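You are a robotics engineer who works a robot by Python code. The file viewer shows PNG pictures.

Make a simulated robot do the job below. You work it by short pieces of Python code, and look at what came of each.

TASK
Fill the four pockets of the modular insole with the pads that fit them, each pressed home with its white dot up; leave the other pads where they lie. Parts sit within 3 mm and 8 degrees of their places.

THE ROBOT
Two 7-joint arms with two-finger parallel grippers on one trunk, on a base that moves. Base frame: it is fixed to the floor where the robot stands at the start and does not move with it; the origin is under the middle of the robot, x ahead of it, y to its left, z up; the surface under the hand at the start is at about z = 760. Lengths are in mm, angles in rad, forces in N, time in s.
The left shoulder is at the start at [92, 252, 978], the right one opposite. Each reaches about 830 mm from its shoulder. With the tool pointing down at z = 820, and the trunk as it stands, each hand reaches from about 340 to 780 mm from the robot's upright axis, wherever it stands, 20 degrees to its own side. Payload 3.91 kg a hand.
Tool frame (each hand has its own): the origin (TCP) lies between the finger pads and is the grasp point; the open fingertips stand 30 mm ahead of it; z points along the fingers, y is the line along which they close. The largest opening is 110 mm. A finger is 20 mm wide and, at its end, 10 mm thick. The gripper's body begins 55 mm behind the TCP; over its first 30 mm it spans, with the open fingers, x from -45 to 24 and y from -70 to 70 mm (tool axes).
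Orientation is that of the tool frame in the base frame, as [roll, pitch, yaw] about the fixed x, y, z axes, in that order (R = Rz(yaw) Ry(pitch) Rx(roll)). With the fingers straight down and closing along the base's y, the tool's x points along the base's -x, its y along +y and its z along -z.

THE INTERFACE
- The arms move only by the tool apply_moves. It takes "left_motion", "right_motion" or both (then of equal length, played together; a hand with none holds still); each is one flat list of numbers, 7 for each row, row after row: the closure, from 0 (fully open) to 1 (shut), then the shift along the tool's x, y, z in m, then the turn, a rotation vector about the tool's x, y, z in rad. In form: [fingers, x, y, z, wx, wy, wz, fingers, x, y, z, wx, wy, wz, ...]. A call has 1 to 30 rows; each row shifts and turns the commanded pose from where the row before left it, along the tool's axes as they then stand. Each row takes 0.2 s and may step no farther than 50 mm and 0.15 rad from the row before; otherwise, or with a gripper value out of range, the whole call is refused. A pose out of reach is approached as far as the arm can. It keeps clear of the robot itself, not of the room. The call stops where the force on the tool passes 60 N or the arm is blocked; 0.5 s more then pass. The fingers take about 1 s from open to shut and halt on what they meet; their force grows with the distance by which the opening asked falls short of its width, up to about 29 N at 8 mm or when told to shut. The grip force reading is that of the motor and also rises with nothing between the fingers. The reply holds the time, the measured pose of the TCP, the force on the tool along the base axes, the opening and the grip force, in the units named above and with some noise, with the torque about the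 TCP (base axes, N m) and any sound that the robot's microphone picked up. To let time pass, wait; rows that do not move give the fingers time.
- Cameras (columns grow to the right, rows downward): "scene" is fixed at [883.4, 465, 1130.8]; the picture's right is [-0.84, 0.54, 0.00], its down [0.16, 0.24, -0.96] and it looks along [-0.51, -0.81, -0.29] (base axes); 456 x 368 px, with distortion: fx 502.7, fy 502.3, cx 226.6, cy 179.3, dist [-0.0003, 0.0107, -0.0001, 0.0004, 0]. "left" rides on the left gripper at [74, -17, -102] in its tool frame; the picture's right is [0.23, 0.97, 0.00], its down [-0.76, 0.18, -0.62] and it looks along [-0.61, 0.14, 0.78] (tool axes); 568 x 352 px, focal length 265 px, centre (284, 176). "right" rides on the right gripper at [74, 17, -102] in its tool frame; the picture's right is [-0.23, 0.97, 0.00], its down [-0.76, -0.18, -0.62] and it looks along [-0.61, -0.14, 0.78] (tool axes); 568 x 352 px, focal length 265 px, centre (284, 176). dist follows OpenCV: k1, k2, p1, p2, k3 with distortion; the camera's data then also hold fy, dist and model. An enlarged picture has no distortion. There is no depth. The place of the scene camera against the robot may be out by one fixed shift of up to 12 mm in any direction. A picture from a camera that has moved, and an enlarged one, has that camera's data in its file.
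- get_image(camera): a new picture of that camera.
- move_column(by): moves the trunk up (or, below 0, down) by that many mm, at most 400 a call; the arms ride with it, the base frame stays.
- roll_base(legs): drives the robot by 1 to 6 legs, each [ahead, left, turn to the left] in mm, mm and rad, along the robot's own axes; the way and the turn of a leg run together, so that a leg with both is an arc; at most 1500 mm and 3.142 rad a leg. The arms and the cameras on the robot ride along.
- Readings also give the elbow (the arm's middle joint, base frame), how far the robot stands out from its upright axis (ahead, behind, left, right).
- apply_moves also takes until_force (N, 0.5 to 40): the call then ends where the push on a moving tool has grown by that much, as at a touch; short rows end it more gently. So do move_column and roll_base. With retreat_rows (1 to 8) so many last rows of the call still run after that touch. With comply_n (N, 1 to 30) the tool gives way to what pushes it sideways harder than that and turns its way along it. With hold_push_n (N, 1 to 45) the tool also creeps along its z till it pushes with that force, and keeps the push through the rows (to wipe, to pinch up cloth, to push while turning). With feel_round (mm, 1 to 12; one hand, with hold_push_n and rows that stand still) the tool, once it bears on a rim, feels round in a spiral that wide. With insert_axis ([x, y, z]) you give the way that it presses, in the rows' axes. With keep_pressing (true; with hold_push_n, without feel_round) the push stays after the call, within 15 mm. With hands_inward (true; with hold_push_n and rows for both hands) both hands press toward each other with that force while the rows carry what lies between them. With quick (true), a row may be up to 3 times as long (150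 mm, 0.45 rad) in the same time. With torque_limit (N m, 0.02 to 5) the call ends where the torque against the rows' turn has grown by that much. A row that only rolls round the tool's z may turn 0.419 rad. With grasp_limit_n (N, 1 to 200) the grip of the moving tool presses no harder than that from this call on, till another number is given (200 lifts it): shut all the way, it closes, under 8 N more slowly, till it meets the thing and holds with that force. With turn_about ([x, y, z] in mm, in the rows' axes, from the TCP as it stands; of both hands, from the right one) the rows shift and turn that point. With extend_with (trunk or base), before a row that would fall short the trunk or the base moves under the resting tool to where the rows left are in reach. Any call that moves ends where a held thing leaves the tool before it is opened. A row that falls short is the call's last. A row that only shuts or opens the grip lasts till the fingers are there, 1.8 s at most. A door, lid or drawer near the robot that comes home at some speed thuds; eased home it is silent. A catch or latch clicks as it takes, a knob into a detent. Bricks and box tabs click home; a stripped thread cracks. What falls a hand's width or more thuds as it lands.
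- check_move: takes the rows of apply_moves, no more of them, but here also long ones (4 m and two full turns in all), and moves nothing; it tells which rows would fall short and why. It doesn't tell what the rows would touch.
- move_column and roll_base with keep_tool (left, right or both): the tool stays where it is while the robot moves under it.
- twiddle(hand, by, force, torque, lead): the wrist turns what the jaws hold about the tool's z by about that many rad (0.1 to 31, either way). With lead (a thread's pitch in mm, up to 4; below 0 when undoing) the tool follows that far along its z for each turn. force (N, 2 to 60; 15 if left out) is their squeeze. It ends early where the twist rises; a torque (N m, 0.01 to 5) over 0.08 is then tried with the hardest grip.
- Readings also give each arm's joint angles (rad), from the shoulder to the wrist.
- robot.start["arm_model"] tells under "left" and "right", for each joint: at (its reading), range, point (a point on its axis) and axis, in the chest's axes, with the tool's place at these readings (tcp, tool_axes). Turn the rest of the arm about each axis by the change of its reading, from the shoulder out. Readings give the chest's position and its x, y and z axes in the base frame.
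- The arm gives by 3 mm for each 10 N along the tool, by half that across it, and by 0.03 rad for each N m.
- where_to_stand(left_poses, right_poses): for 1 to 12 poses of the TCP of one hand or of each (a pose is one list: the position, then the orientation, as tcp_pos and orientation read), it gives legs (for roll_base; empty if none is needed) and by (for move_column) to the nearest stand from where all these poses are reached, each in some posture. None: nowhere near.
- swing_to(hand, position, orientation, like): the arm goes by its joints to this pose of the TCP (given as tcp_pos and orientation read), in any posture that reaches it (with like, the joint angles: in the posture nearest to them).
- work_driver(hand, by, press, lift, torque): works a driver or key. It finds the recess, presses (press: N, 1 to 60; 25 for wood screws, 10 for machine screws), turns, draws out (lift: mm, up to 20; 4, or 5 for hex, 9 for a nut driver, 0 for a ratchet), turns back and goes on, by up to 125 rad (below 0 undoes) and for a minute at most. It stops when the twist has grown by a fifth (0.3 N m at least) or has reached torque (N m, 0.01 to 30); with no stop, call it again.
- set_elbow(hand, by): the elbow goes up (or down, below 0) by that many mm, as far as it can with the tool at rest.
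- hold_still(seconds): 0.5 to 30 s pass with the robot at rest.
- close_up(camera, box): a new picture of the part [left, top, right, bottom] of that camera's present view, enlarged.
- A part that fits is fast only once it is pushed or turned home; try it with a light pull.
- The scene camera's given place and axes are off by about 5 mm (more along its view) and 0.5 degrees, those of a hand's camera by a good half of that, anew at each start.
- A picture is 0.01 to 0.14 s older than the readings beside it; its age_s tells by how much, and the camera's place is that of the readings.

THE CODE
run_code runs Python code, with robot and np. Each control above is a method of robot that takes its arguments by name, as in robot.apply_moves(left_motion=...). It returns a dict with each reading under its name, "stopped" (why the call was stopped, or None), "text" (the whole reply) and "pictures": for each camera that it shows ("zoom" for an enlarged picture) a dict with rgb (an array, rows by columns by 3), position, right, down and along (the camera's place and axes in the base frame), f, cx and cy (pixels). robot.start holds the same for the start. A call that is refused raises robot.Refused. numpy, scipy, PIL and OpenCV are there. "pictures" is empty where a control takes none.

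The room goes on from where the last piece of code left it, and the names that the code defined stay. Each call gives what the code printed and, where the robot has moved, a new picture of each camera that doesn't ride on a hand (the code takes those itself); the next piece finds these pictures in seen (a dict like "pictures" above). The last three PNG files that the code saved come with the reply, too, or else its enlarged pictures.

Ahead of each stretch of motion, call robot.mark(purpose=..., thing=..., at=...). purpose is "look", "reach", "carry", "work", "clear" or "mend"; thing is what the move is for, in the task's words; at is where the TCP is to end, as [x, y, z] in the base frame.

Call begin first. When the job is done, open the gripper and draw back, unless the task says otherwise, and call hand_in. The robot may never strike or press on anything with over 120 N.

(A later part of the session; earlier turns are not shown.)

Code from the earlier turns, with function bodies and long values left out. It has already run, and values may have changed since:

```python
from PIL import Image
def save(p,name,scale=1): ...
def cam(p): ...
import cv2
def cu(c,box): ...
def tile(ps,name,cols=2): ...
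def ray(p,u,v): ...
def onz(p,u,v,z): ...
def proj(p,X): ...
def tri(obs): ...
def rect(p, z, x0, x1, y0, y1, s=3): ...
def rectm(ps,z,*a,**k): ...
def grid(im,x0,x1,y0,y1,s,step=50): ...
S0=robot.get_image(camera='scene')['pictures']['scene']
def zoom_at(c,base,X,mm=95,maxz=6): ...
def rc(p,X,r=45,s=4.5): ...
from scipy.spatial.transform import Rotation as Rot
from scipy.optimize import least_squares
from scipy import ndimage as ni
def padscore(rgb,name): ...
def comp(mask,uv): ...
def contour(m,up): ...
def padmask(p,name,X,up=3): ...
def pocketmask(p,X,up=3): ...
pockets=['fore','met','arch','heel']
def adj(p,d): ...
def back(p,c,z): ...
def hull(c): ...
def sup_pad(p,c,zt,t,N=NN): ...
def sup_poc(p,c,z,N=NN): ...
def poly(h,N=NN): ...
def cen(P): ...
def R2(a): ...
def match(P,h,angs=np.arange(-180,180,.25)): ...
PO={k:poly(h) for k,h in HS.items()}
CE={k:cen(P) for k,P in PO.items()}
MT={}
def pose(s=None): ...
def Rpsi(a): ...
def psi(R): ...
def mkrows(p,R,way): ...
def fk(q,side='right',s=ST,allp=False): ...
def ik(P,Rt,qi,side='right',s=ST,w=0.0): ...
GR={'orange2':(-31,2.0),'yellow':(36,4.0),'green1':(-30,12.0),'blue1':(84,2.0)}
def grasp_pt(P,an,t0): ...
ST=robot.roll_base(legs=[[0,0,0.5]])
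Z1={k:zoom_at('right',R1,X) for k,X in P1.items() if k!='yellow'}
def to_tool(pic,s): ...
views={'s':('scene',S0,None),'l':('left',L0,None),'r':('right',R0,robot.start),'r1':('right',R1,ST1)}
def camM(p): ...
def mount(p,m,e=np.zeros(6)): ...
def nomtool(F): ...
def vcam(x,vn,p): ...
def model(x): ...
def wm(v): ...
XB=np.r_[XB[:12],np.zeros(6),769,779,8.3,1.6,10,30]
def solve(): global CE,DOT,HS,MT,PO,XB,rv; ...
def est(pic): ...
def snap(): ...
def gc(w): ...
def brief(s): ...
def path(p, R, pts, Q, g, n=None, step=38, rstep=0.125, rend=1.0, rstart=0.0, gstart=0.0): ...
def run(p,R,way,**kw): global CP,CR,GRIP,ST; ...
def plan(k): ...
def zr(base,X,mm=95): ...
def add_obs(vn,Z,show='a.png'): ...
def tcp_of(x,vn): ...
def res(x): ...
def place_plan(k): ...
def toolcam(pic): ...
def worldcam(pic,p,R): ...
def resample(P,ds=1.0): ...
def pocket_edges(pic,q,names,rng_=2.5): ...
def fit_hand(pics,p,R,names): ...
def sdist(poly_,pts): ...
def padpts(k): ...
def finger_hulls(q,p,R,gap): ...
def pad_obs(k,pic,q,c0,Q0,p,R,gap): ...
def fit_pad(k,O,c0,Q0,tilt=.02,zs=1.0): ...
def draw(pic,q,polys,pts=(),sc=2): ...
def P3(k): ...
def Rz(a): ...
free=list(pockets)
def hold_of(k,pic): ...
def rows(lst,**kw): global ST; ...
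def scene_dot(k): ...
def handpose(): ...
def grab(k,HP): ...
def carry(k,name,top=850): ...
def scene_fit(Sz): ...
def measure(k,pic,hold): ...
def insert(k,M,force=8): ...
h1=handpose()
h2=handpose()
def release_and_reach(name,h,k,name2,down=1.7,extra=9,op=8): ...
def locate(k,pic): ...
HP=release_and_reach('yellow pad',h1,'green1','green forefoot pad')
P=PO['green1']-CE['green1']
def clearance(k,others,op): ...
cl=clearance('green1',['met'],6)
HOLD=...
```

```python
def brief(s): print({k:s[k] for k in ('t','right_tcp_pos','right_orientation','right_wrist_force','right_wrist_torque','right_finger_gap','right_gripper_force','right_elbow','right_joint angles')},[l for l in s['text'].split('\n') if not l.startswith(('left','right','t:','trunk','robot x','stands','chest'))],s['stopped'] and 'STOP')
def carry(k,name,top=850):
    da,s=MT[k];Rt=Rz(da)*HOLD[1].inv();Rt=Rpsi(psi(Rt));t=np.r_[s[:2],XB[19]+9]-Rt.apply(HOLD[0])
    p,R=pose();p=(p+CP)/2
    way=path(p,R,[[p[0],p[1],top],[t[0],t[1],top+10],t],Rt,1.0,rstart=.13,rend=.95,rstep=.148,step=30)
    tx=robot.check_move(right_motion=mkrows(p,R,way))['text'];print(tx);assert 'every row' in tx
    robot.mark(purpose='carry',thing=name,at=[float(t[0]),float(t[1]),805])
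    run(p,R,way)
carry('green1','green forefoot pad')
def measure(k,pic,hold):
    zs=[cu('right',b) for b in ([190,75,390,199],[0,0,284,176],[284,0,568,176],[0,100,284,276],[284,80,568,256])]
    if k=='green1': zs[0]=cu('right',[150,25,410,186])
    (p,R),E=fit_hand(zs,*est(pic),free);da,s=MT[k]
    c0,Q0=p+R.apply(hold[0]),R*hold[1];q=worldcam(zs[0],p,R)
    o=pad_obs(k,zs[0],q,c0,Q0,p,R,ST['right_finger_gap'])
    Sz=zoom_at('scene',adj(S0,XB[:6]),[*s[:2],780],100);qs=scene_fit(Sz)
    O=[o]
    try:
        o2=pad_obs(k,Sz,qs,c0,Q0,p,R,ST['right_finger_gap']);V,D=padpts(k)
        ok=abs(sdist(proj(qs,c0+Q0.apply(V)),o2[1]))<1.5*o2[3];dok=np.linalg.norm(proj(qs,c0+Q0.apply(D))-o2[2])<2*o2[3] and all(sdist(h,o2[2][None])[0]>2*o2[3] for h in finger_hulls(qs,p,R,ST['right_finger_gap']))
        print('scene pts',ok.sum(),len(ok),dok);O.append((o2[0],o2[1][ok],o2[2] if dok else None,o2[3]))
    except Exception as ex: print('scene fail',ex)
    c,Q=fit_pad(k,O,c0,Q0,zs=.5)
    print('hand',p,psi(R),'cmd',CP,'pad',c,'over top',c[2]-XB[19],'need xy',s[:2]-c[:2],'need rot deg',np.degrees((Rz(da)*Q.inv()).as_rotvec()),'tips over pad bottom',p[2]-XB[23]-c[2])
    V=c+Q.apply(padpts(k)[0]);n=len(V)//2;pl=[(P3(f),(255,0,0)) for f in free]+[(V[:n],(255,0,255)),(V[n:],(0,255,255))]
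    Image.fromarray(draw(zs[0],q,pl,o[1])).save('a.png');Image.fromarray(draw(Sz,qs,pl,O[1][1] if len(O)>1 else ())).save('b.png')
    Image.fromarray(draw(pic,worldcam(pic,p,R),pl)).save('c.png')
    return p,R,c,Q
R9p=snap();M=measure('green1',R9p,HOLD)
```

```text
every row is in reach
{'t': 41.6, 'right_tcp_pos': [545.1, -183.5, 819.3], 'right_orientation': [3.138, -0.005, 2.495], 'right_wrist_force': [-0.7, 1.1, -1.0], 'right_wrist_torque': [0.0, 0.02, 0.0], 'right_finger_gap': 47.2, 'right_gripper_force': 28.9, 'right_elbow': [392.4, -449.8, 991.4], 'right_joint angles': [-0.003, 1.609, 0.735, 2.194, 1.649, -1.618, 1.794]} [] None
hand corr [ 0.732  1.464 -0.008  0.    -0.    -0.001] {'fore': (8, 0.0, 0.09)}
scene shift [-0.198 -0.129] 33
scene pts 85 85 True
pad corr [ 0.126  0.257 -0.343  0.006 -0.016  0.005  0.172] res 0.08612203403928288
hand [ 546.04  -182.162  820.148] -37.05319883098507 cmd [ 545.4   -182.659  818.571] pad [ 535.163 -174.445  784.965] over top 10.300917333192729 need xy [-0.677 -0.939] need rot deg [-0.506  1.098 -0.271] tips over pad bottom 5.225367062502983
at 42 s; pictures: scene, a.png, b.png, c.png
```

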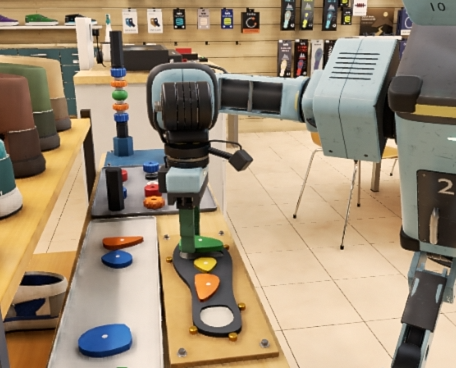

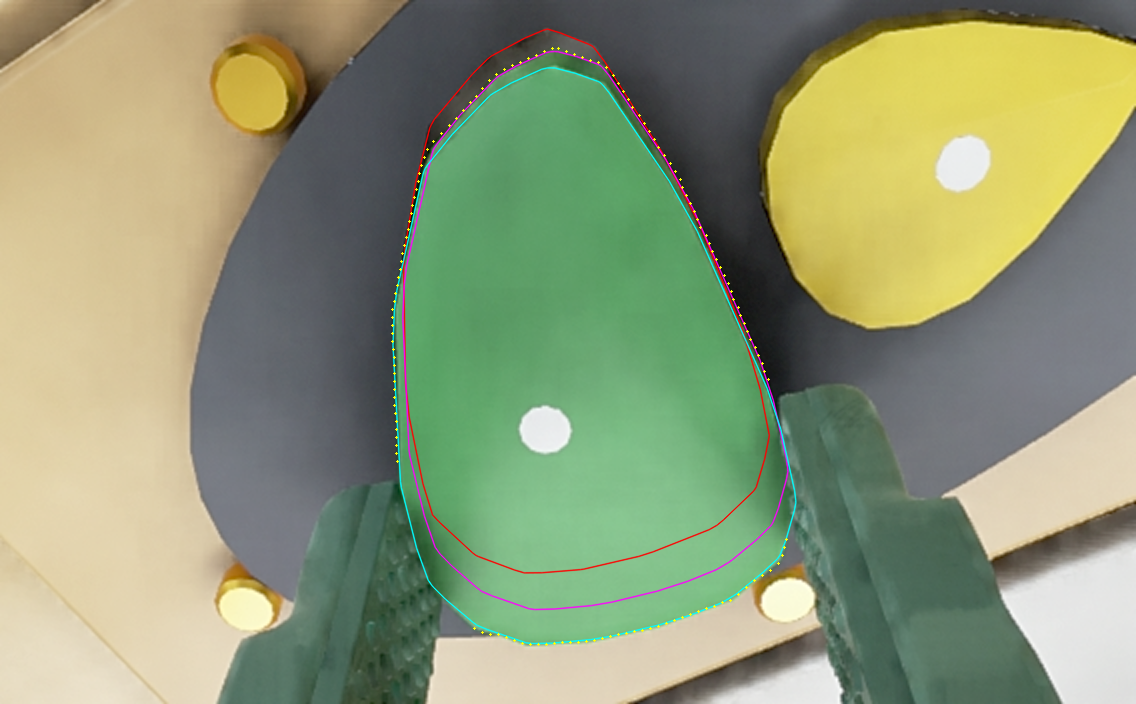

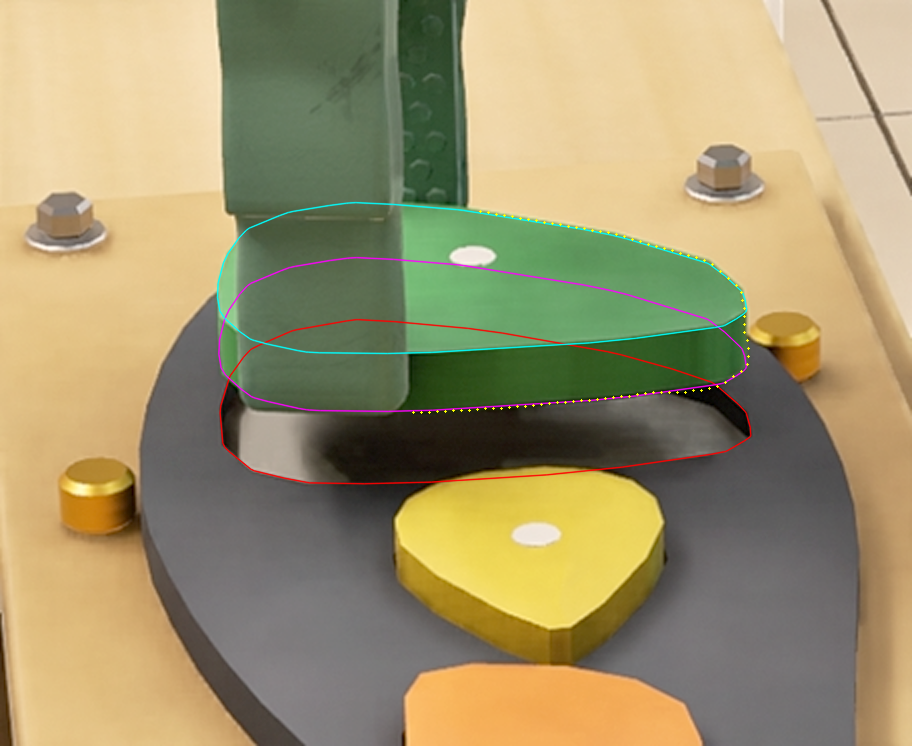

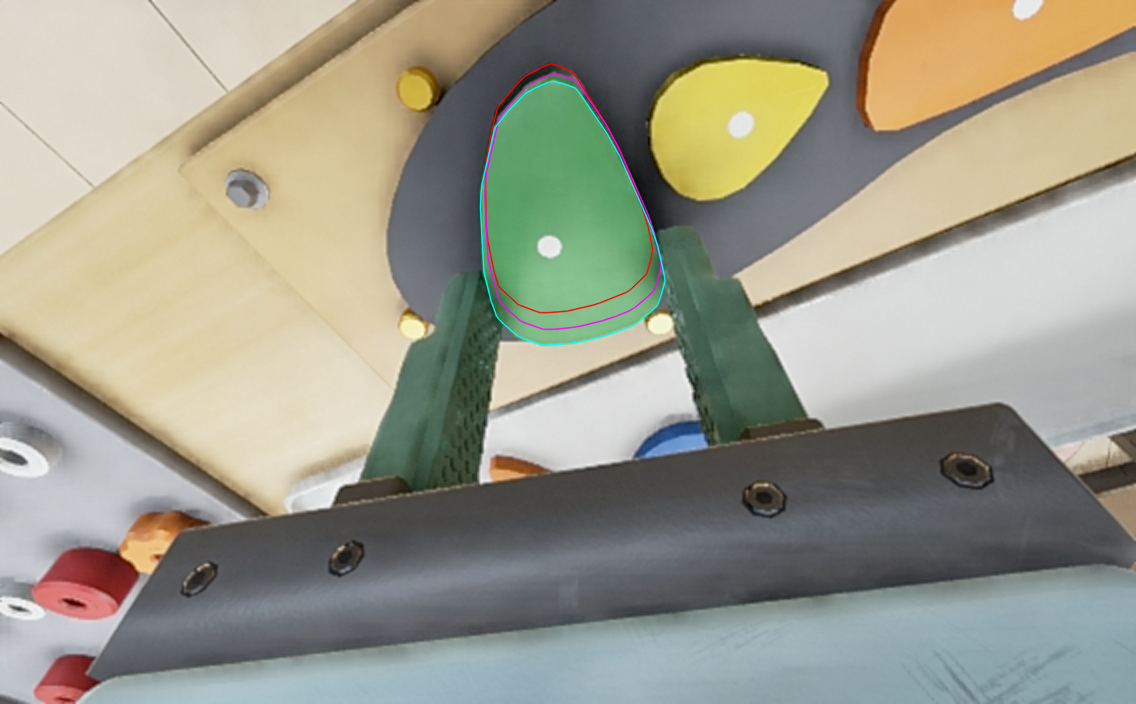

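```python
from scipy.spatial import cKDTree
def outline_pts(pic,q):
    im=cv2.GaussianBlur(np.asarray(pic['rgb']).astype(np.float32),(0,0),.7);up=2
    im=cv2.resize(im,None,fx=up,fy=up,interpolation=cv2.INTER_LINEAR);r,g,b=im[...,0],im[...,1],im[...,2]
    grey=(b>=r-3)&(b-r<28)&(b>=g-1)&(g>45)&(g<125);grey=cv2.morphologyEx(grey.astype(np.uint8),cv2.MORPH_OPEN,np.ones((7,7),np.uint8))
    cs=[c[:,0] for c in cv2.findContours(grey,cv2.RETR_EXTERNAL,cv2.CHAIN_APPROX_NONE)[0] if len(c)>200];o=[];ss=np.arange(-2,6.01,.05)
    for c in cs:
        W=back(q,(c+.5)/up-.5,XB[19]);Ws=ni.gaussian_filter1d(W,8,axis=0,mode='wrap');T=np.roll(Ws,-4,0)-np.roll(Ws,4,0);T/=np.linalg.norm(T,axis=1)[:,None]+1e-9
        sg=np.sign(np.sum(Ws[:,0]*np.roll(Ws[:,1],-1)-Ws[:,1]*np.roll(Ws[:,0],-1)));N=np.c_[T[:,1],-T[:,0]]*sg
        for X,n in zip(Ws[::6],N[::6]):
            if min(sdist(PO[k],X[None])[0] for k in pockets)<3.5: continue
            uv=(proj(q,np.c_[X+ss[:,None]*n,np.full(len(ss),XB[19])])+.5)*up-.5
            if uv.min()<2 or uv[:,0].max()>im.shape[1]-3 or uv[:,1].max()>im.shape[0]-3: continue
            col=np.stack([ni.map_coordinates(im[...,j],[uv[:,1],uv[:,0]],order=1) for j in range(3)],-1);e=col[-1]
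            if not(e[0]>e[1]+8 and e[1]>e[2]+10 and e[2]>.33*e[0] and e[1]>.68*e[0]): continue
            wall=-6*((X-q['position'][:2])@n)/(q['position'][2]-XB[19])
            if -.1<wall<.8: continue
            d=ni.gaussian_filter1d(col.mean(1),3,order=1)*(-1 if wall>0 else 1);i=20+np.argmax(d[20:62])
            if d[i]>.8: o.append(((uv[i]+.5)/up-.5,X+ss[i]*n,n))
    return [np.array(v) for v in zip(*o)] if o else None
OL=[outline_pts(Z1[k],vcam(XB,'r1',Z1[k])) for k in pockets]
OX=np.vstack([o[1] for o in OL]);ON=np.vstack([o[2] for o in OL]);tree=cKDTree(OX)
nb=tree.query_ball_point(OX,2.0);ON=np.array([np.median(ON[j],0) for j in nb]);ON/=np.linalg.norm(ON,axis=1)[:,None]
OX=np.array([X+n*np.median((OX[j]-X)@n) for X,n,j in zip(OX,ON,nb)]);tree=cKDTree(OX);print(len(OX))
def fit_hand(pics,p,R,names):
    x=np.zeros(6);mk=lambda x:(p+x[:3],Rot.from_rotvec(x[3:])*R)
    OO=[outline_pts(pic,worldcam(pic,p,R)) for pic in pics]
    for rg in (3.5,2.0,1.0):
        E=[]
        for pic,o in zip(pics,OO):
            q=worldcam(pic,*mk(x));e=pocket_edges(pic,q,names,rg) if rg<3 else []
            if o is not None:
                W=back(q,o[0],XB[19]);d,j=tree.query(W);e+=[(u,OX[i],ON[i],'rim') for u,dd,i,n in zip(o[0],d,j,o[2]) if dd<rg and n@ON[i]>.95]
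            if e: E.append((pic,[np.array(v) for v in zip(*e)]))
        def f(x): return np.concatenate([((back(worldcam(pic,*mk(x)),uv,XB[19])-X)*n).sum(1)/.3 for pic,(uv,X,n,kk) in E]+[x[:3]/[1.5,1.5,.8],x[3:]/[.002,.002,.006]])
        s=least_squares(f,x,loss='soft_l1',f_scale=1.0,x_scale=[1,1,1,.002,.002,.002]);x=s.x
    kk=np.concatenate([e[1][3] for e in E]);r=s.fun[:-6]*.3
    print('hand corr',x,{str(k):(int((kk==k).sum()),round(float(np.median(r[kk==k])),2),round(float(np.median(abs(r[kk==k]))),2)) for k in set(kk)})
    return mk(x),E
M=measure('green1',R9p,HOLD)
def seated(k):
    da,s=MT[k];V,D=padpts(k);c=np.r_[s[:2],XB[19]-3.3];return c+Rz(da).apply(V[len(V)//2:]),c+Rz(da).apply(D)
z=cu('right',[180,0,540,223]);q=worldcam(z,M[0],M[1])
Image.fromarray(draw(z,q,[(P3('fore'),(255,0,0))]+[(seated(k)[0],(0,0,255)) for k in ('yellow','orange2')],list(proj(q,np.c_[OX,np.full(len(OX),XB[19])]))+[proj(q,seated(k)[1]) for k in ('yellow','orange2')])).save('c.png')
q['rgb']=z['rgb'];print('yellow dot off',back(q,padmask(q,'yellow',seated('yellow')[1])[1],seated('yellow')[1][2])-seated('yellow')[1][:2])
q=worldcam(h2[2],h2[0],h2[1]);print('before',back(q,padmask(q,'yellow',seated('yellow')[1])[1],seated('yellow')[1][2])-seated('yellow')[1][:2])
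```

```text
710
hand corr [ 0.703  1.368 -0.684  0.001 -0.001  0.   ] {'fore': (8, 0.06, 0.07), 'rim': (277, -0.0, 0.03)}
scene shift [-0.194 -0.129] 36
scene pts 85 85 False
pad corr [-0.039  0.423  0.233  0.005 -0.01   0.004  0.08 ] res 0.08446258054880561
hand [ 546.012 -182.258  819.472] -37.004033338731375 cmd [ 545.4   -182.659  818.571] pad [ 534.989 -174.347  784.865] over top 10.201024674751693 need xy [-0.503 -1.038] need rot deg [-0.51   0.819 -0.242] tips over pad bottom 4.648719359123902
yellow dot off [[0.099 0.344]]
before [[0.478 0.692]]
at 42 s; pictures: a.png, b.png, c.png
```

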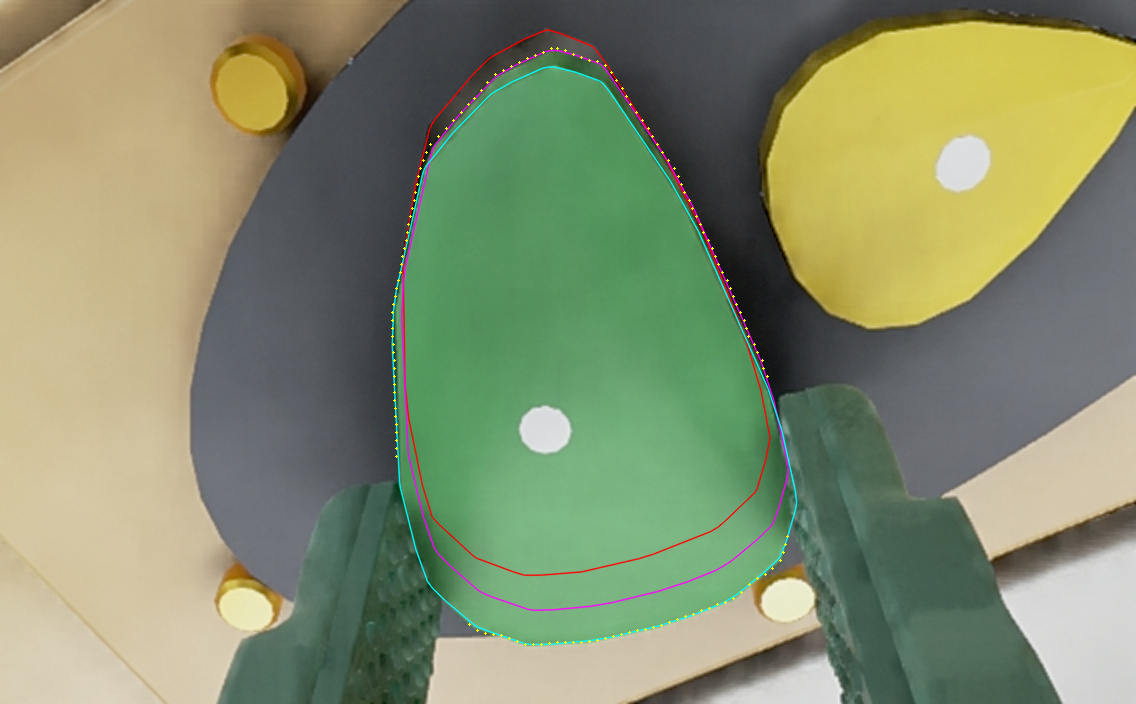

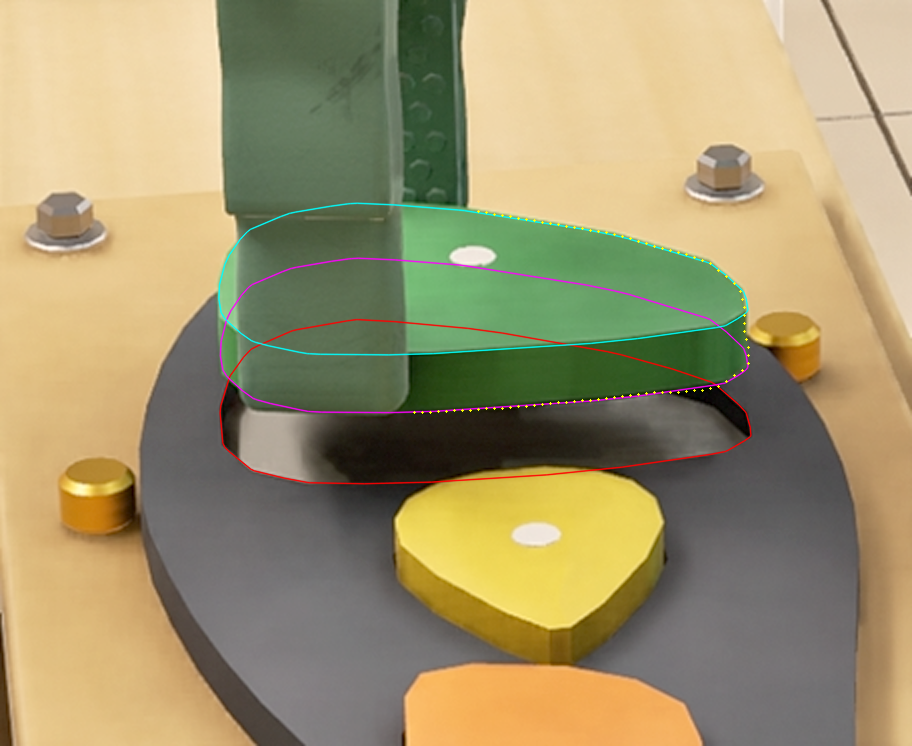

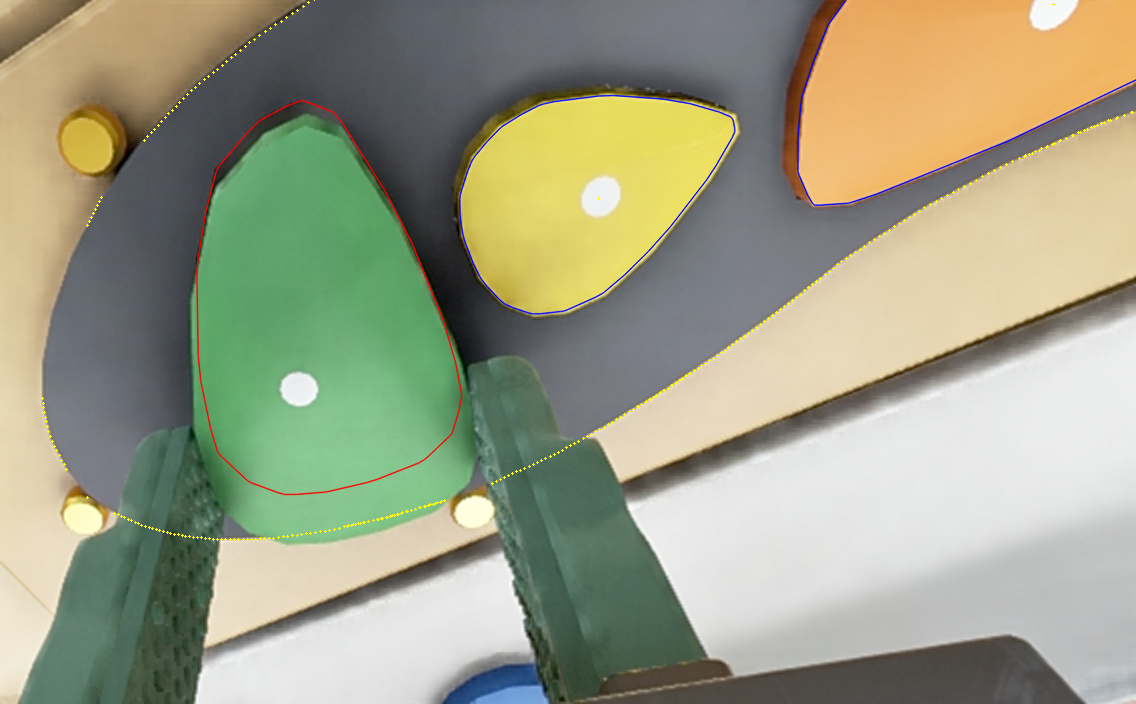

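```python
def insert(k,M,force=8):
    p,R,c,Q=M;da,s=MT[k];Rt=Rpsi(psi(R)+np.degrees((Rz(da)*Q.inv()).as_rotvec()[2]));dz=Rt*R.inv();print('turn',np.degrees(dz.as_rotvec()))
    t=np.r_[s[:2],XB[19]]+dz.apply(p-c);h=c[2]-XB[19]
    hs=[h*.62,h*.3,.8,-.7,-2,-3.2,-4.3,-5.3,-6.3,-7.3,-8.3,-9.3,-10.3]
    run(p,R,[(t+[0,0,z],Rt,1.0) for z in hs],until_force=force)
    return R.inv().apply(c-p),R.inv()*Q
robot.mark(purpose='work',thing='green forefoot pad',at=[545,-183,806])
HOLD=insert('green1',M)
h1=handpose();A0=scene_dot('green1');save(A0,'a.png',2);save(cu('right',[150,25,410,186]),'b.png',2)
```

```text
turn [-0.357 -0.111 -0.243]
{'t': 44.2, 'right_tcp_pos': [546.2, -183.8, 805.7], 'right_orientation': [-3.139, 0.004, 2.495], 'right_wrist_force': [0.3, 0.3, 1.1], 'right_wrist_torque': [-0.04, -0.03, -0.02], 'right_finger_gap': 47.2, 'right_gripper_force': 28.9, 'right_elbow': [391.6, -451.2, 990.9], 'right_joint angles': [-0.023, 1.606, 0.709, 2.199, 1.616, -1.59, 1.796]} ['heard: snap', "stopped in row 10 (right hand): the force on the tool changed by as much as was asked; the commanded pose now lies on the row's line, as far along as the tool got"] STOP
hand corr [-0.798  1.599  0.416  0.    -0.    -0.002] {'rim': (363, 0.0, 0.03)}
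hand [ 545.365 -182.905  806.017] -37.21261931305771 pad bottom -3.356384444140417
at 44 s; pictures: scene, a.png, b.png
```

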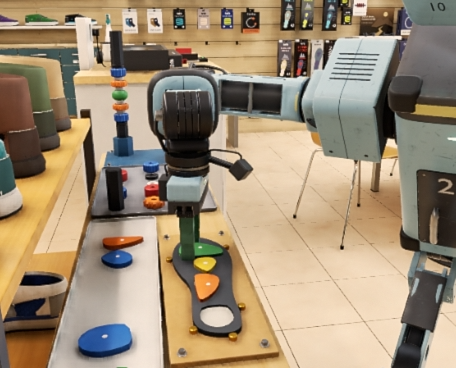

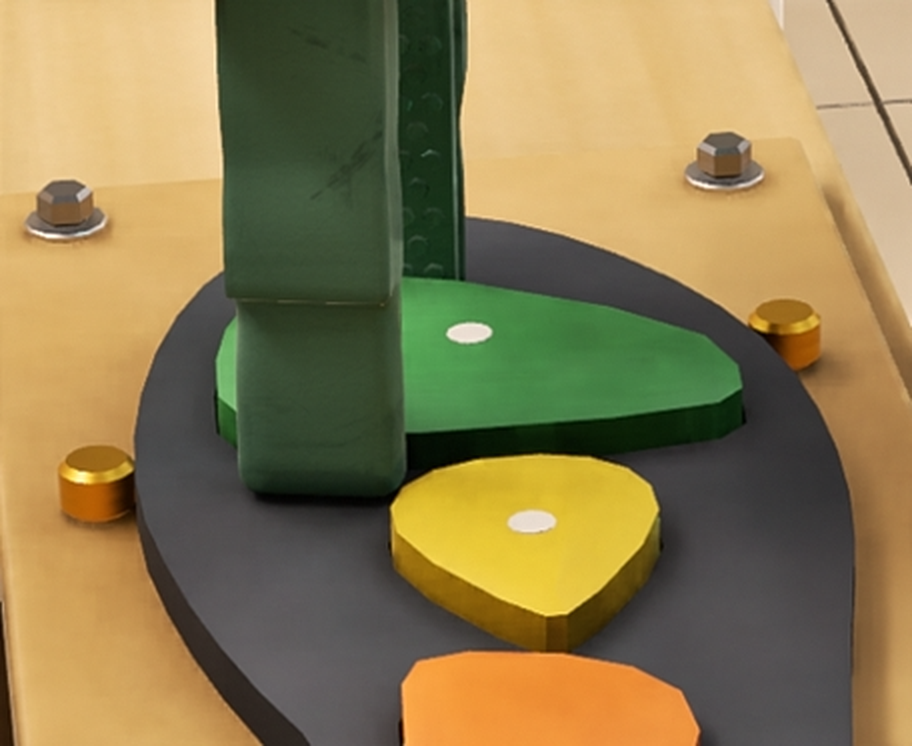

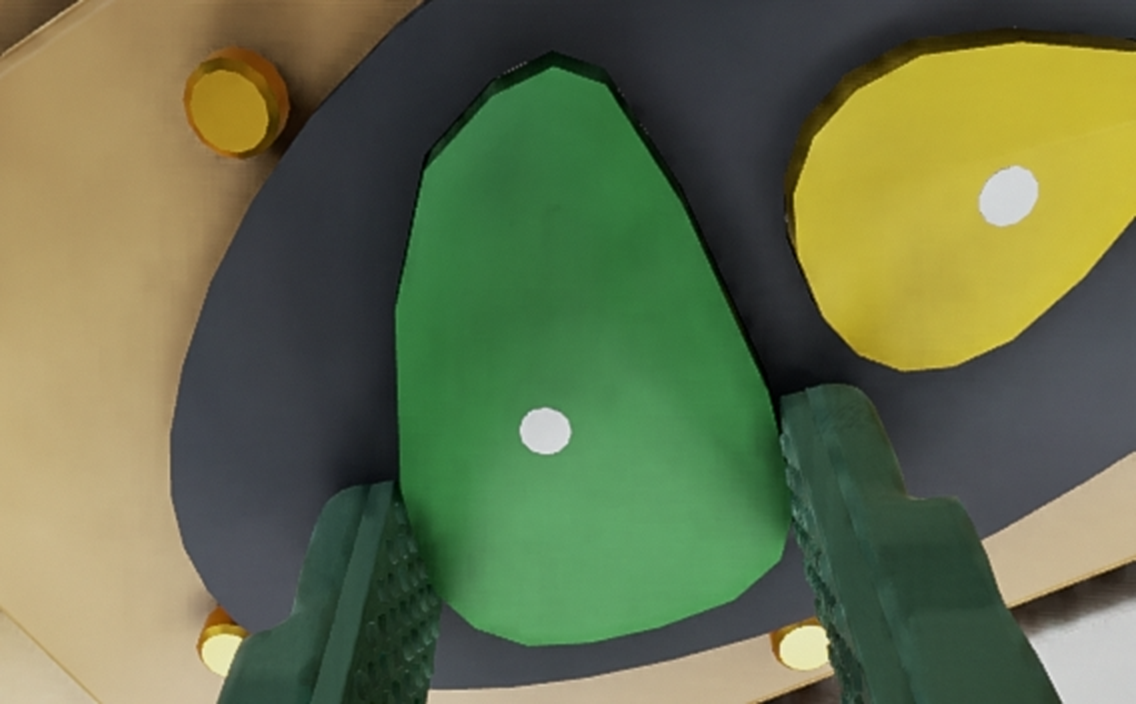

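```python
free.remove('fore')
rows([-1.1,-1.1])
h2=handpose();A1=scene_dot('green1');tile([A0,A1],'a.png')
P=PO['blue1']-CE['blue1']
for an in range(74,96,2):
    n=np.array([np.cos(np.radians(an)),np.sin(np.radians(an))]);t=np.array([-n[1],n[0]]);d=P@n
    A=(P@t)[d>d.max()-.25];Bq=(P@t)[d<d.min()+.25];print(an,round(np.ptp(d),2),np.round([A.min(),A.max(),Bq.min(),Bq.max()],1))
xy,a,w=plan('blue1');F=(np.r_[xy,0]+Rpsi(a).apply([[x_,sy*(w/2+y_),0] for sy in(-1,1) for x_ in np.linspace(-10,10,11) for y_ in np.linspace(0,15,8)]))[:,:2]
print('room to the spare orange pad',sdist(PO['orange1'],F).min())
```

```text
{'t': 44.7, 'right_tcp_pos': [545.9, -183.8, 805.8], 'right_orientation': [-3.138, 0.003, 2.495], 'right_wrist_force': [-0.4, -0.9, -1.6], 'right_wrist_torque': [-0.05, 0.0, -0.02], 'right_finger_gap': 47.2, 'right_gripper_force': 29.0, 'right_elbow': [391.6, -451.2, 990.9], 'right_joint angles': [-0.021, 1.607, 0.709, 2.199, 1.618, -1.593, 1.796]} [] None
hand corr [-0.107  1.999 -0.372  0.    -0.001 -0.003] {'rim': (365, 0.0, 0.03)}
hand [ 545.435 -182.728  806.07 ] -37.26987088009593 pad bottom -3.29504389213605
74 49.08 [2.9 5.7 1.6 2.8]
76 49.09 [2.1 4.9 2.4 3.7]
78 49.05 [1.3 4.1 3.3 4.3]
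80 48.96 [0.4 3.2 4.2 5.1]
82 48.9 [-0.4  6.7  5.   6. ]
84 48.77 [-1.   6.5 -1.6  6.8]
86 48.8 [ 0.7  5.6 -2.2  7.5]
88 48.97 [-0.2  4.8 -1.4  0.1]
90 49.08 [ 3.3  3.9 -0.5  1. ]
92 49.19 [2.4 3.  0.3 1.8]
94 49.25 [1.5 2.2 1.2 2.7]
room to the spare orange pad 4.490963964882127
at 45 s; pictures: scene, a.png
```

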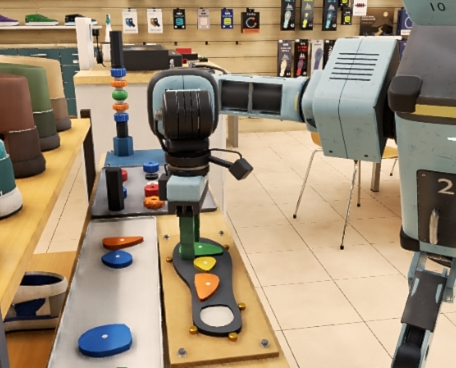

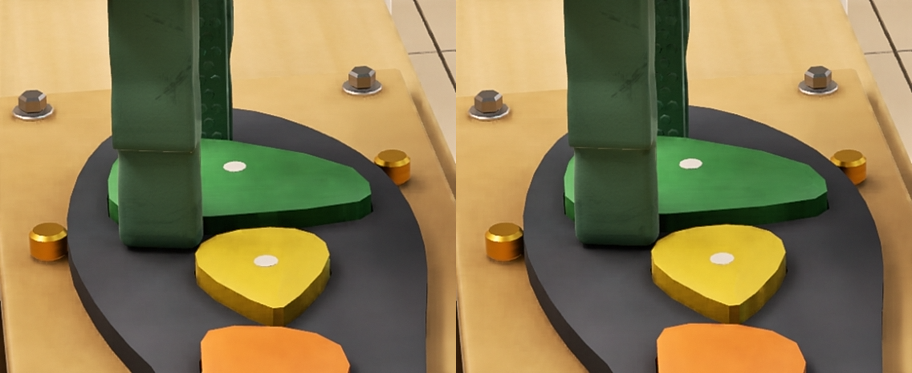

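```python
GR['blue1']=(84.5,2.5)
HP=release_and_reach('green forefoot pad',h1,'blue1','blue heel pad',down=1.5,extra=10,op=7)
save(scene_dot('green1'),'b.png',2)
```

```text
{'t': 45.3, 'right_tcp_pos': [545.1, -183.7, 806.7], 'right_orientation': [-3.139, 0.003, 2.495], 'right_wrist_force': [0.2, -0.4, -0.5], 'right_wrist_torque': [-0.03, -0.05, -0.02], 'right_finger_gap': 47.2, 'right_gripper_force': 29.2, 'right_elbow': [391.3, -451.1, 990.8], 'right_joint angles': [-0.021, 1.606, 0.707, 2.199, 1.616, -1.592, 1.794]} [] None
{'t': 45.9, 'right_tcp_pos': [545.1, -183.6, 806.8], 'right_orientation': [-3.139, 0.004, 2.495], 'right_wrist_force': [0.3, -0.4, -0.9], 'right_wrist_torque': [-0.02, -0.03, -0.02], 'right_finger_gap': 54.0, 'right_gripper_force': 0.0, 'right_elbow': [391.3, -451.1, 990.8], 'right_joint angles': [-0.021, 1.606, 0.709, 2.199, 1.614, -1.592, 1.796]} [] None
[ 647.004 -233.675] -5.5 48.73299347530501
{'t': 48.0, 'right_tcp_pos': [648.5, -234.9, 822.8], 'right_orientation': [3.142, -0.004, 3.046], 'right_wrist_force': [0.5, 0.2, 0.1], 'right_wrist_torque': [0.0, 0.01, 0.02], 'right_finger_gap': 57.4, 'right_gripper_force': 0.0, 'right_elbow': [413.3, -429.7, 1016.7], 'right_joint angles': [-0.047, 1.73, 0.688, 1.77, 1.693, -1.541, 0.89]} [] None
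pad corr [ 0.242 -0.635  0.221 -0.     0.    -0.002  0.009] res 0.05572548821328288
hand rel. pad model [ 647.8   -234.149  822.095] -5.401345662264385 cmd [ 647.004 -233.675  822.   ]
at 48 s; pictures: scene, a.png, b.png
```

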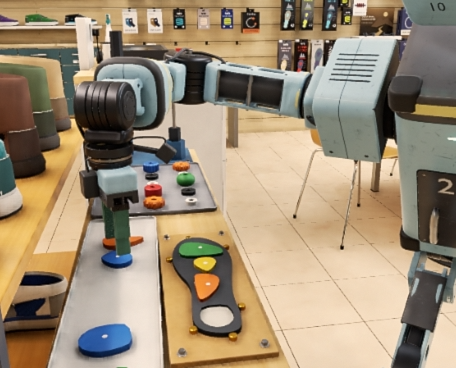

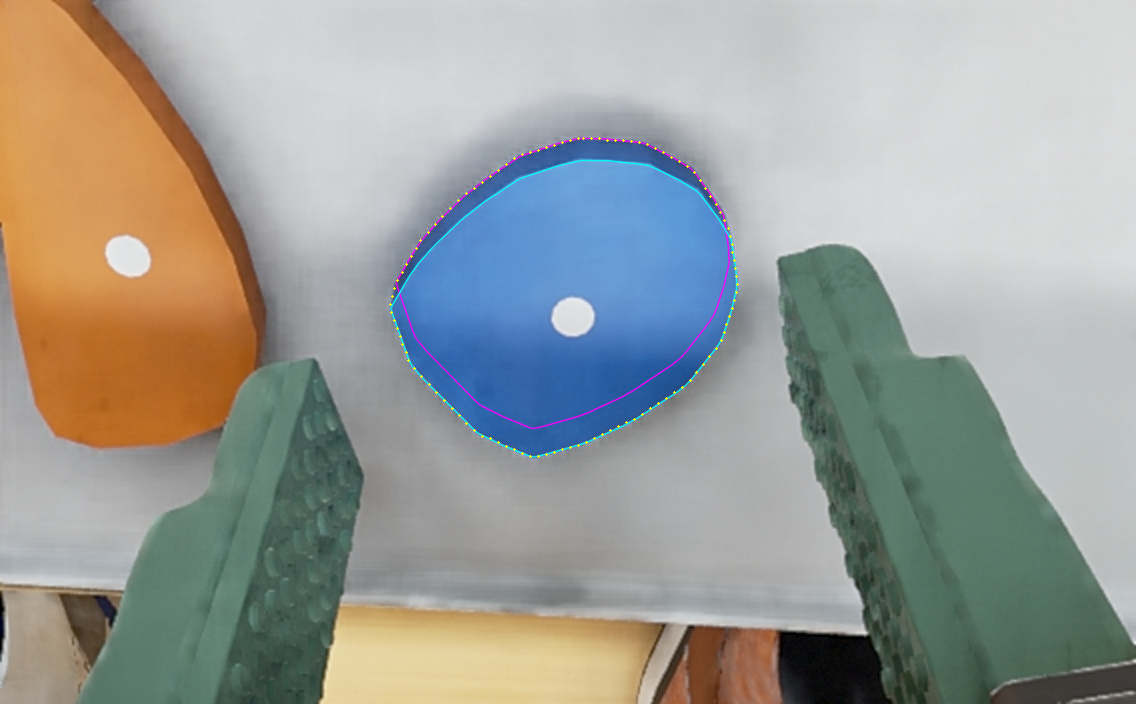

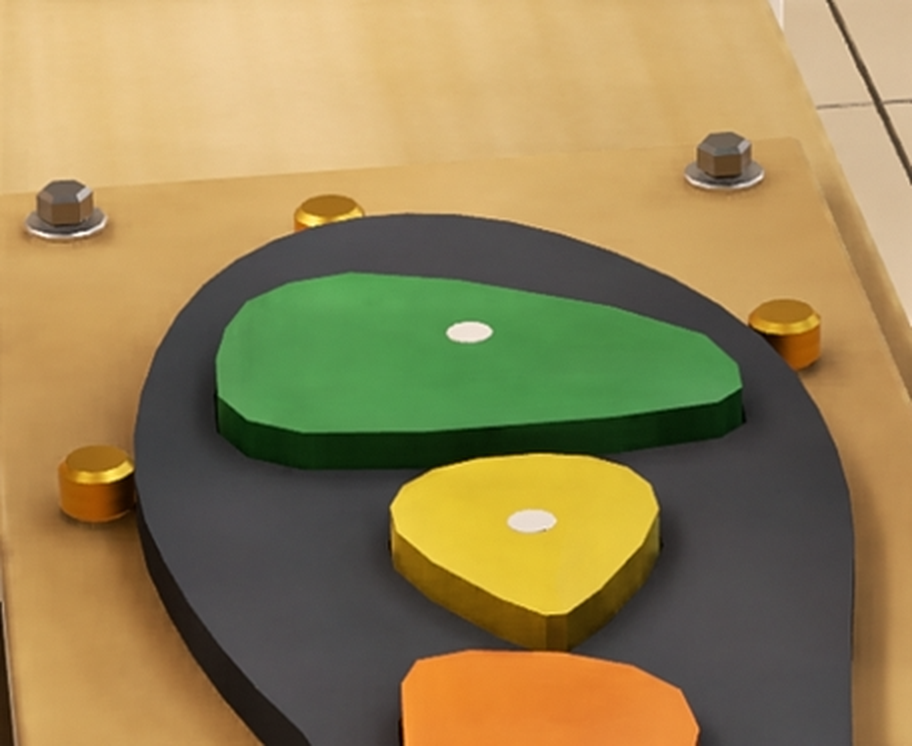

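```python
HOLD=grab('blue1',HP)
```

```text
{'t': 50.1, 'right_tcp_pos': [645.8, -234.7, 796.6], 'right_orientation': [-3.14, 0.002, 3.046], 'right_wrist_force': [1.1, 0.1, -0.4], 'right_wrist_torque': [0.0, 0.0, -0.01], 'right_finger_gap': 47.4, 'right_gripper_force': 28.6, 'right_elbow': [411.6, -431.7, 1013.2], 'right_joint angles': [-0.08, 1.723, 0.658, 1.789, 1.662, -1.475, 0.906]} [] None
pad corr [-0.895 -1.364 -0.085 -0.     0.     0.001 -0.018] res 0.055589160842293144
hand rel. pad model [ 646.52  -232.51   797.726] -5.618677994895982 cmd [ 647.004 -233.675  798.771]
tips over bottom 3.1547199118513163 est [ 645.63  -233.863  797.642]
at 50 s; pictures: scene, a.png
```

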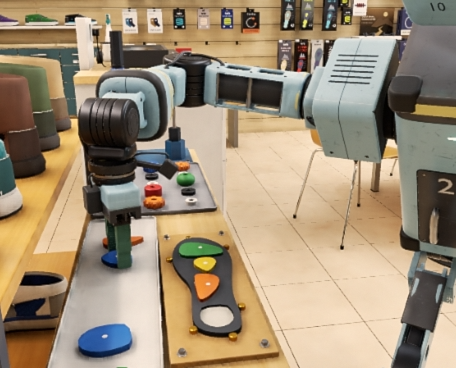

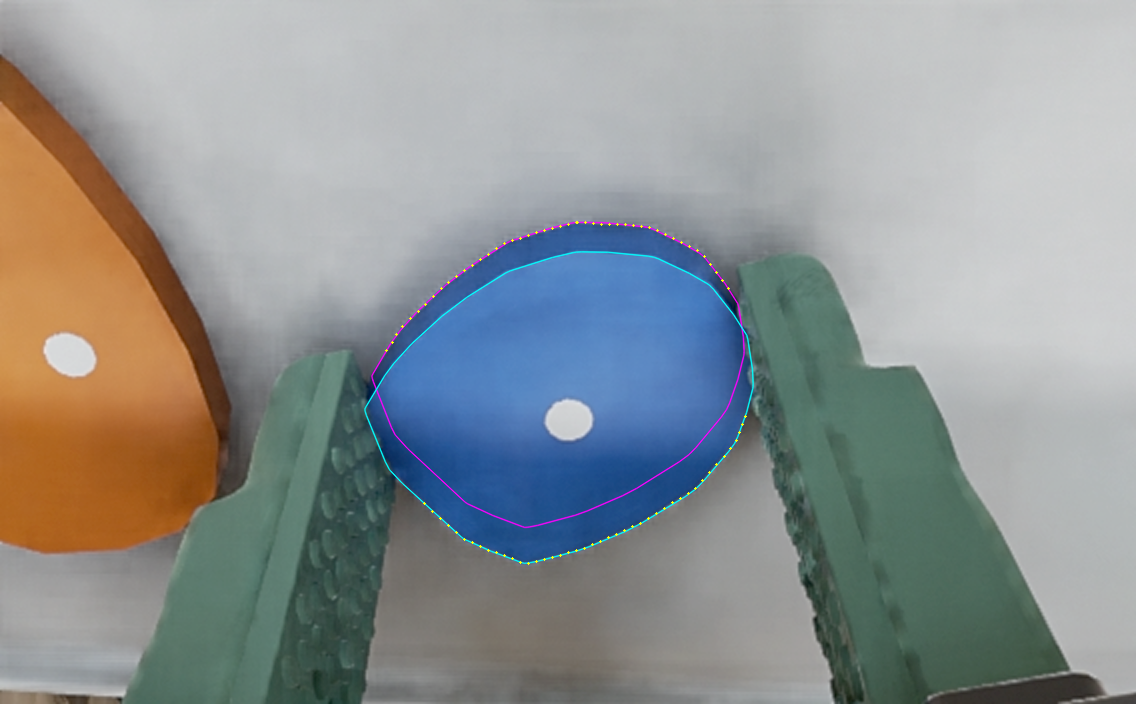

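```python
carry('blue1','blue heel pad',top=860)
M=measure('blue1',snap(),HOLD)
```

```text
every row is in reach
{'t': 53.0, 'right_tcp_pos': [600.6, -5.0, 816.3], 'right_orientation': [3.14, 0.0, 2.319], 'right_wrist_force': [0.0, 0.8, 0.2], 'right_wrist_torque': [0.0, 0.01, -0.01], 'right_finger_gap': 47.4, 'right_gripper_force': 29.0, 'right_elbow': [496.5, -274.0, 1106.2], 'right_joint angles': [-0.304, 2.328, 0.805, 1.834, 1.922, -1.21, 2.114]} [] None
hand corr [-0.365  1.93   0.324  0.002 -0.001 -0.   ] {'heel': (97, -0.02, 0.09), 'rim': (248, 0.02, 0.06)}
scene shift [-0.181  0.465] 62
scene fail attempt to get argmax of an empty sequence
pad corr [-0.204  0.21   0.622 -0.008  0.036 -0.009  0.045] res 0.09821003369794305
hand [602.232  -3.159 816.771] -47.176778409231346 cmd [602.451  -4.241 816.791] pad [603.293  -5.816 784.264] over top 9.600020169910067 need xy [ 0.403 -1.321] need rot deg [ 0.152 -2.061  0.447] tips over pad bottom 2.5487560934448084
at 53 s; pictures: scene, a.png, b.png, c.png
```

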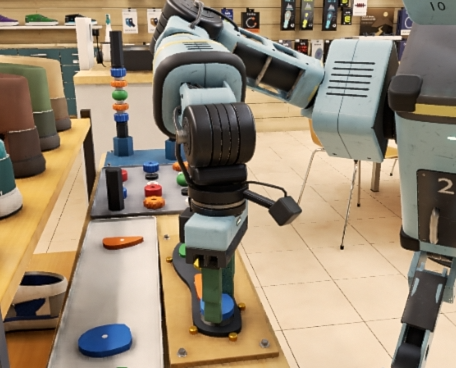

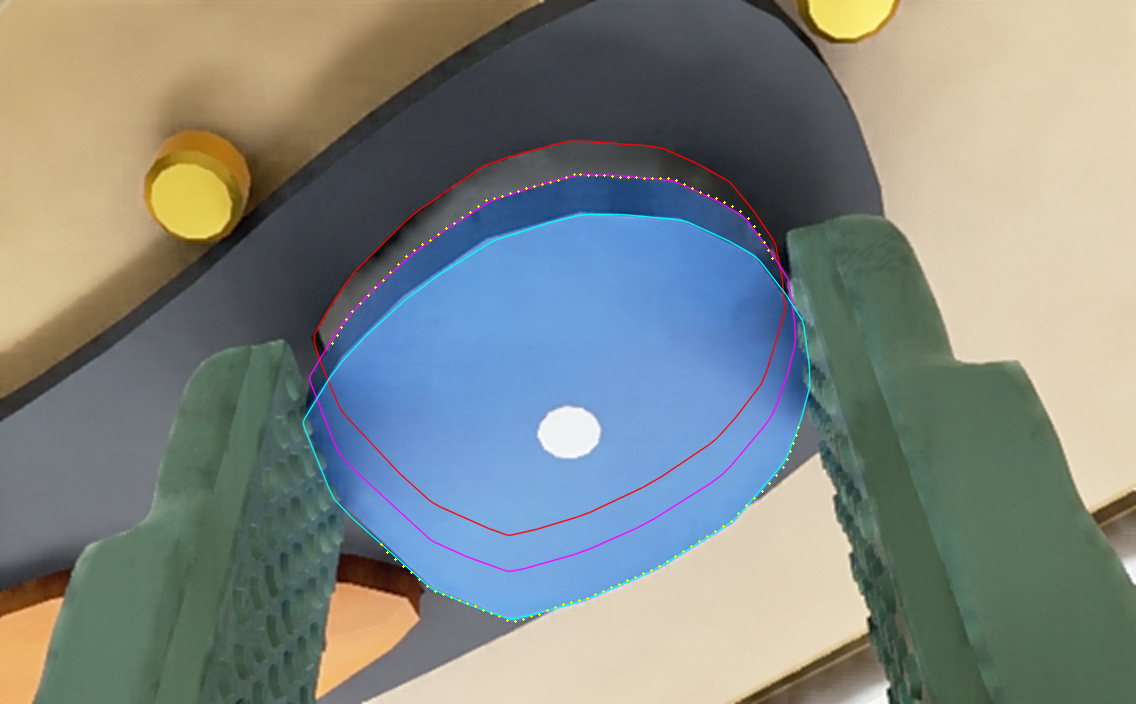

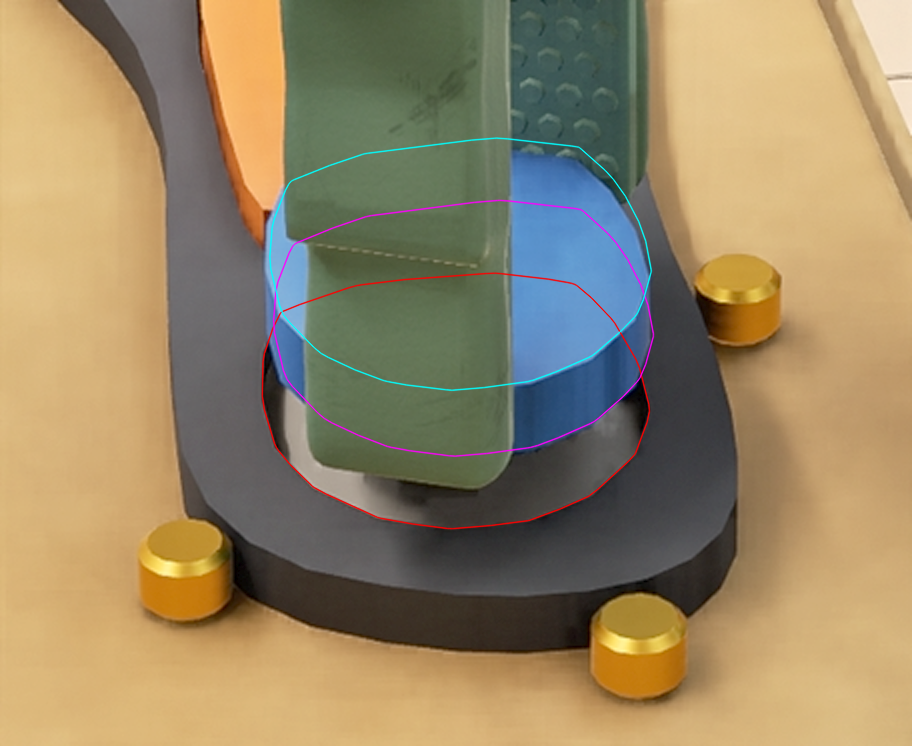

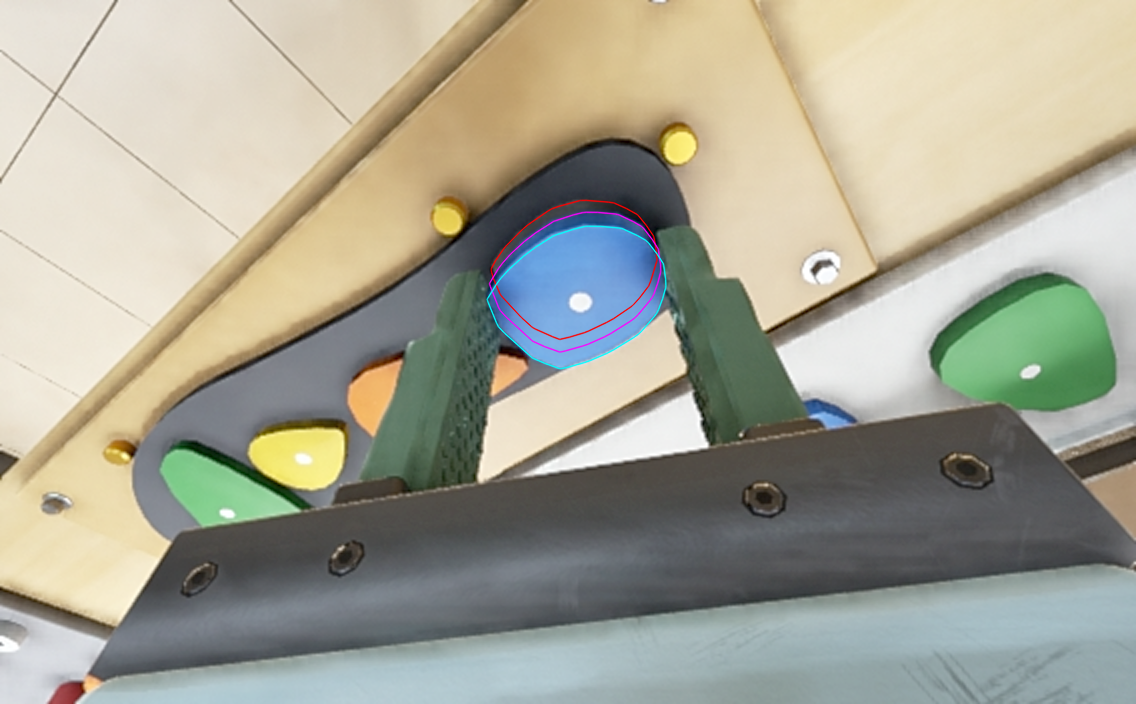

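```python
k='blue1';p,R=M[:2];da,s=MT[k];c0,Q0=p+R.apply(HOLD[0]),R*HOLD[1]
z=cu('right',[190,75,390,199]);q=worldcam(z,p,R);o=pad_obs(k,z,q,c0,Q0,p,R,47.4)
Sz=zoom_at('scene',adj(S0,XB[:6]),[*s[:2],780],100);qs=scene_fit(Sz)
im=cv2.resize(cv2.GaussianBlur(np.asarray(Sz['rgb']).astype(np.float32),(0,0),.7),None,fx=3,fy=3);sc,t=padscore(im,k)
m=((sc>.32)&(im[...,2]>im[...,1]*1.15)).astype(np.uint8)
pts=np.vstack([c[::8,0] for c in cv2.findContours(m,cv2.RETR_EXTERNAL,cv2.CHAIN_APPROX_NONE)[0] if len(c)>100]);pts=(pts+.5)/3-.5
ppm=qs['f']/np.linalg.norm(c0-qs['position']);V,D=padpts(k)
ok=(abs(sdist(proj(qs,c0+Q0.apply(V)),pts))<1.2*ppm)
for h in finger_hulls(qs,p,R,47.4): ok&=sdist(h,pts)>.3*ppm
c,Q=fit_pad(k,[o,(qs,pts[ok],None,ppm)],c0,Q0,tilt=.006,zs=.5)
print('pad',c,'over top',c[2]-XB[19],'need xy',s[:2]-c[:2],'rot',np.degrees((Rz(da)*Q.inv()).as_rotvec()),'tips',p[2]-XB[23]-c[2])
W=c+Q.apply(V);n=len(W)//2;pl=[(P3('heel'),(255,0,0)),(W[:n],(255,0,255)),(W[n:],(0,255,255))]
Image.fromarray(draw(Sz,qs,pl,pts[ok])).save('b.png');Image.fromarray(draw(z,q,pl)).save('a.png');M=(p,R,c,Q)
```

```text
scene shift [-0.182  0.467] 62
pad corr [ 0.096 -0.21  -0.228  0.001  0.026 -0.003  0.227] res 0.10658318646914103
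pad [603.593  -6.236 783.414] over top 8.749767507138813 need xy [ 0.103 -0.901] rot [-0.361 -1.506  0.058] tips 3.3990087562160625
at 53 s; pictures: b.png, a.png
```

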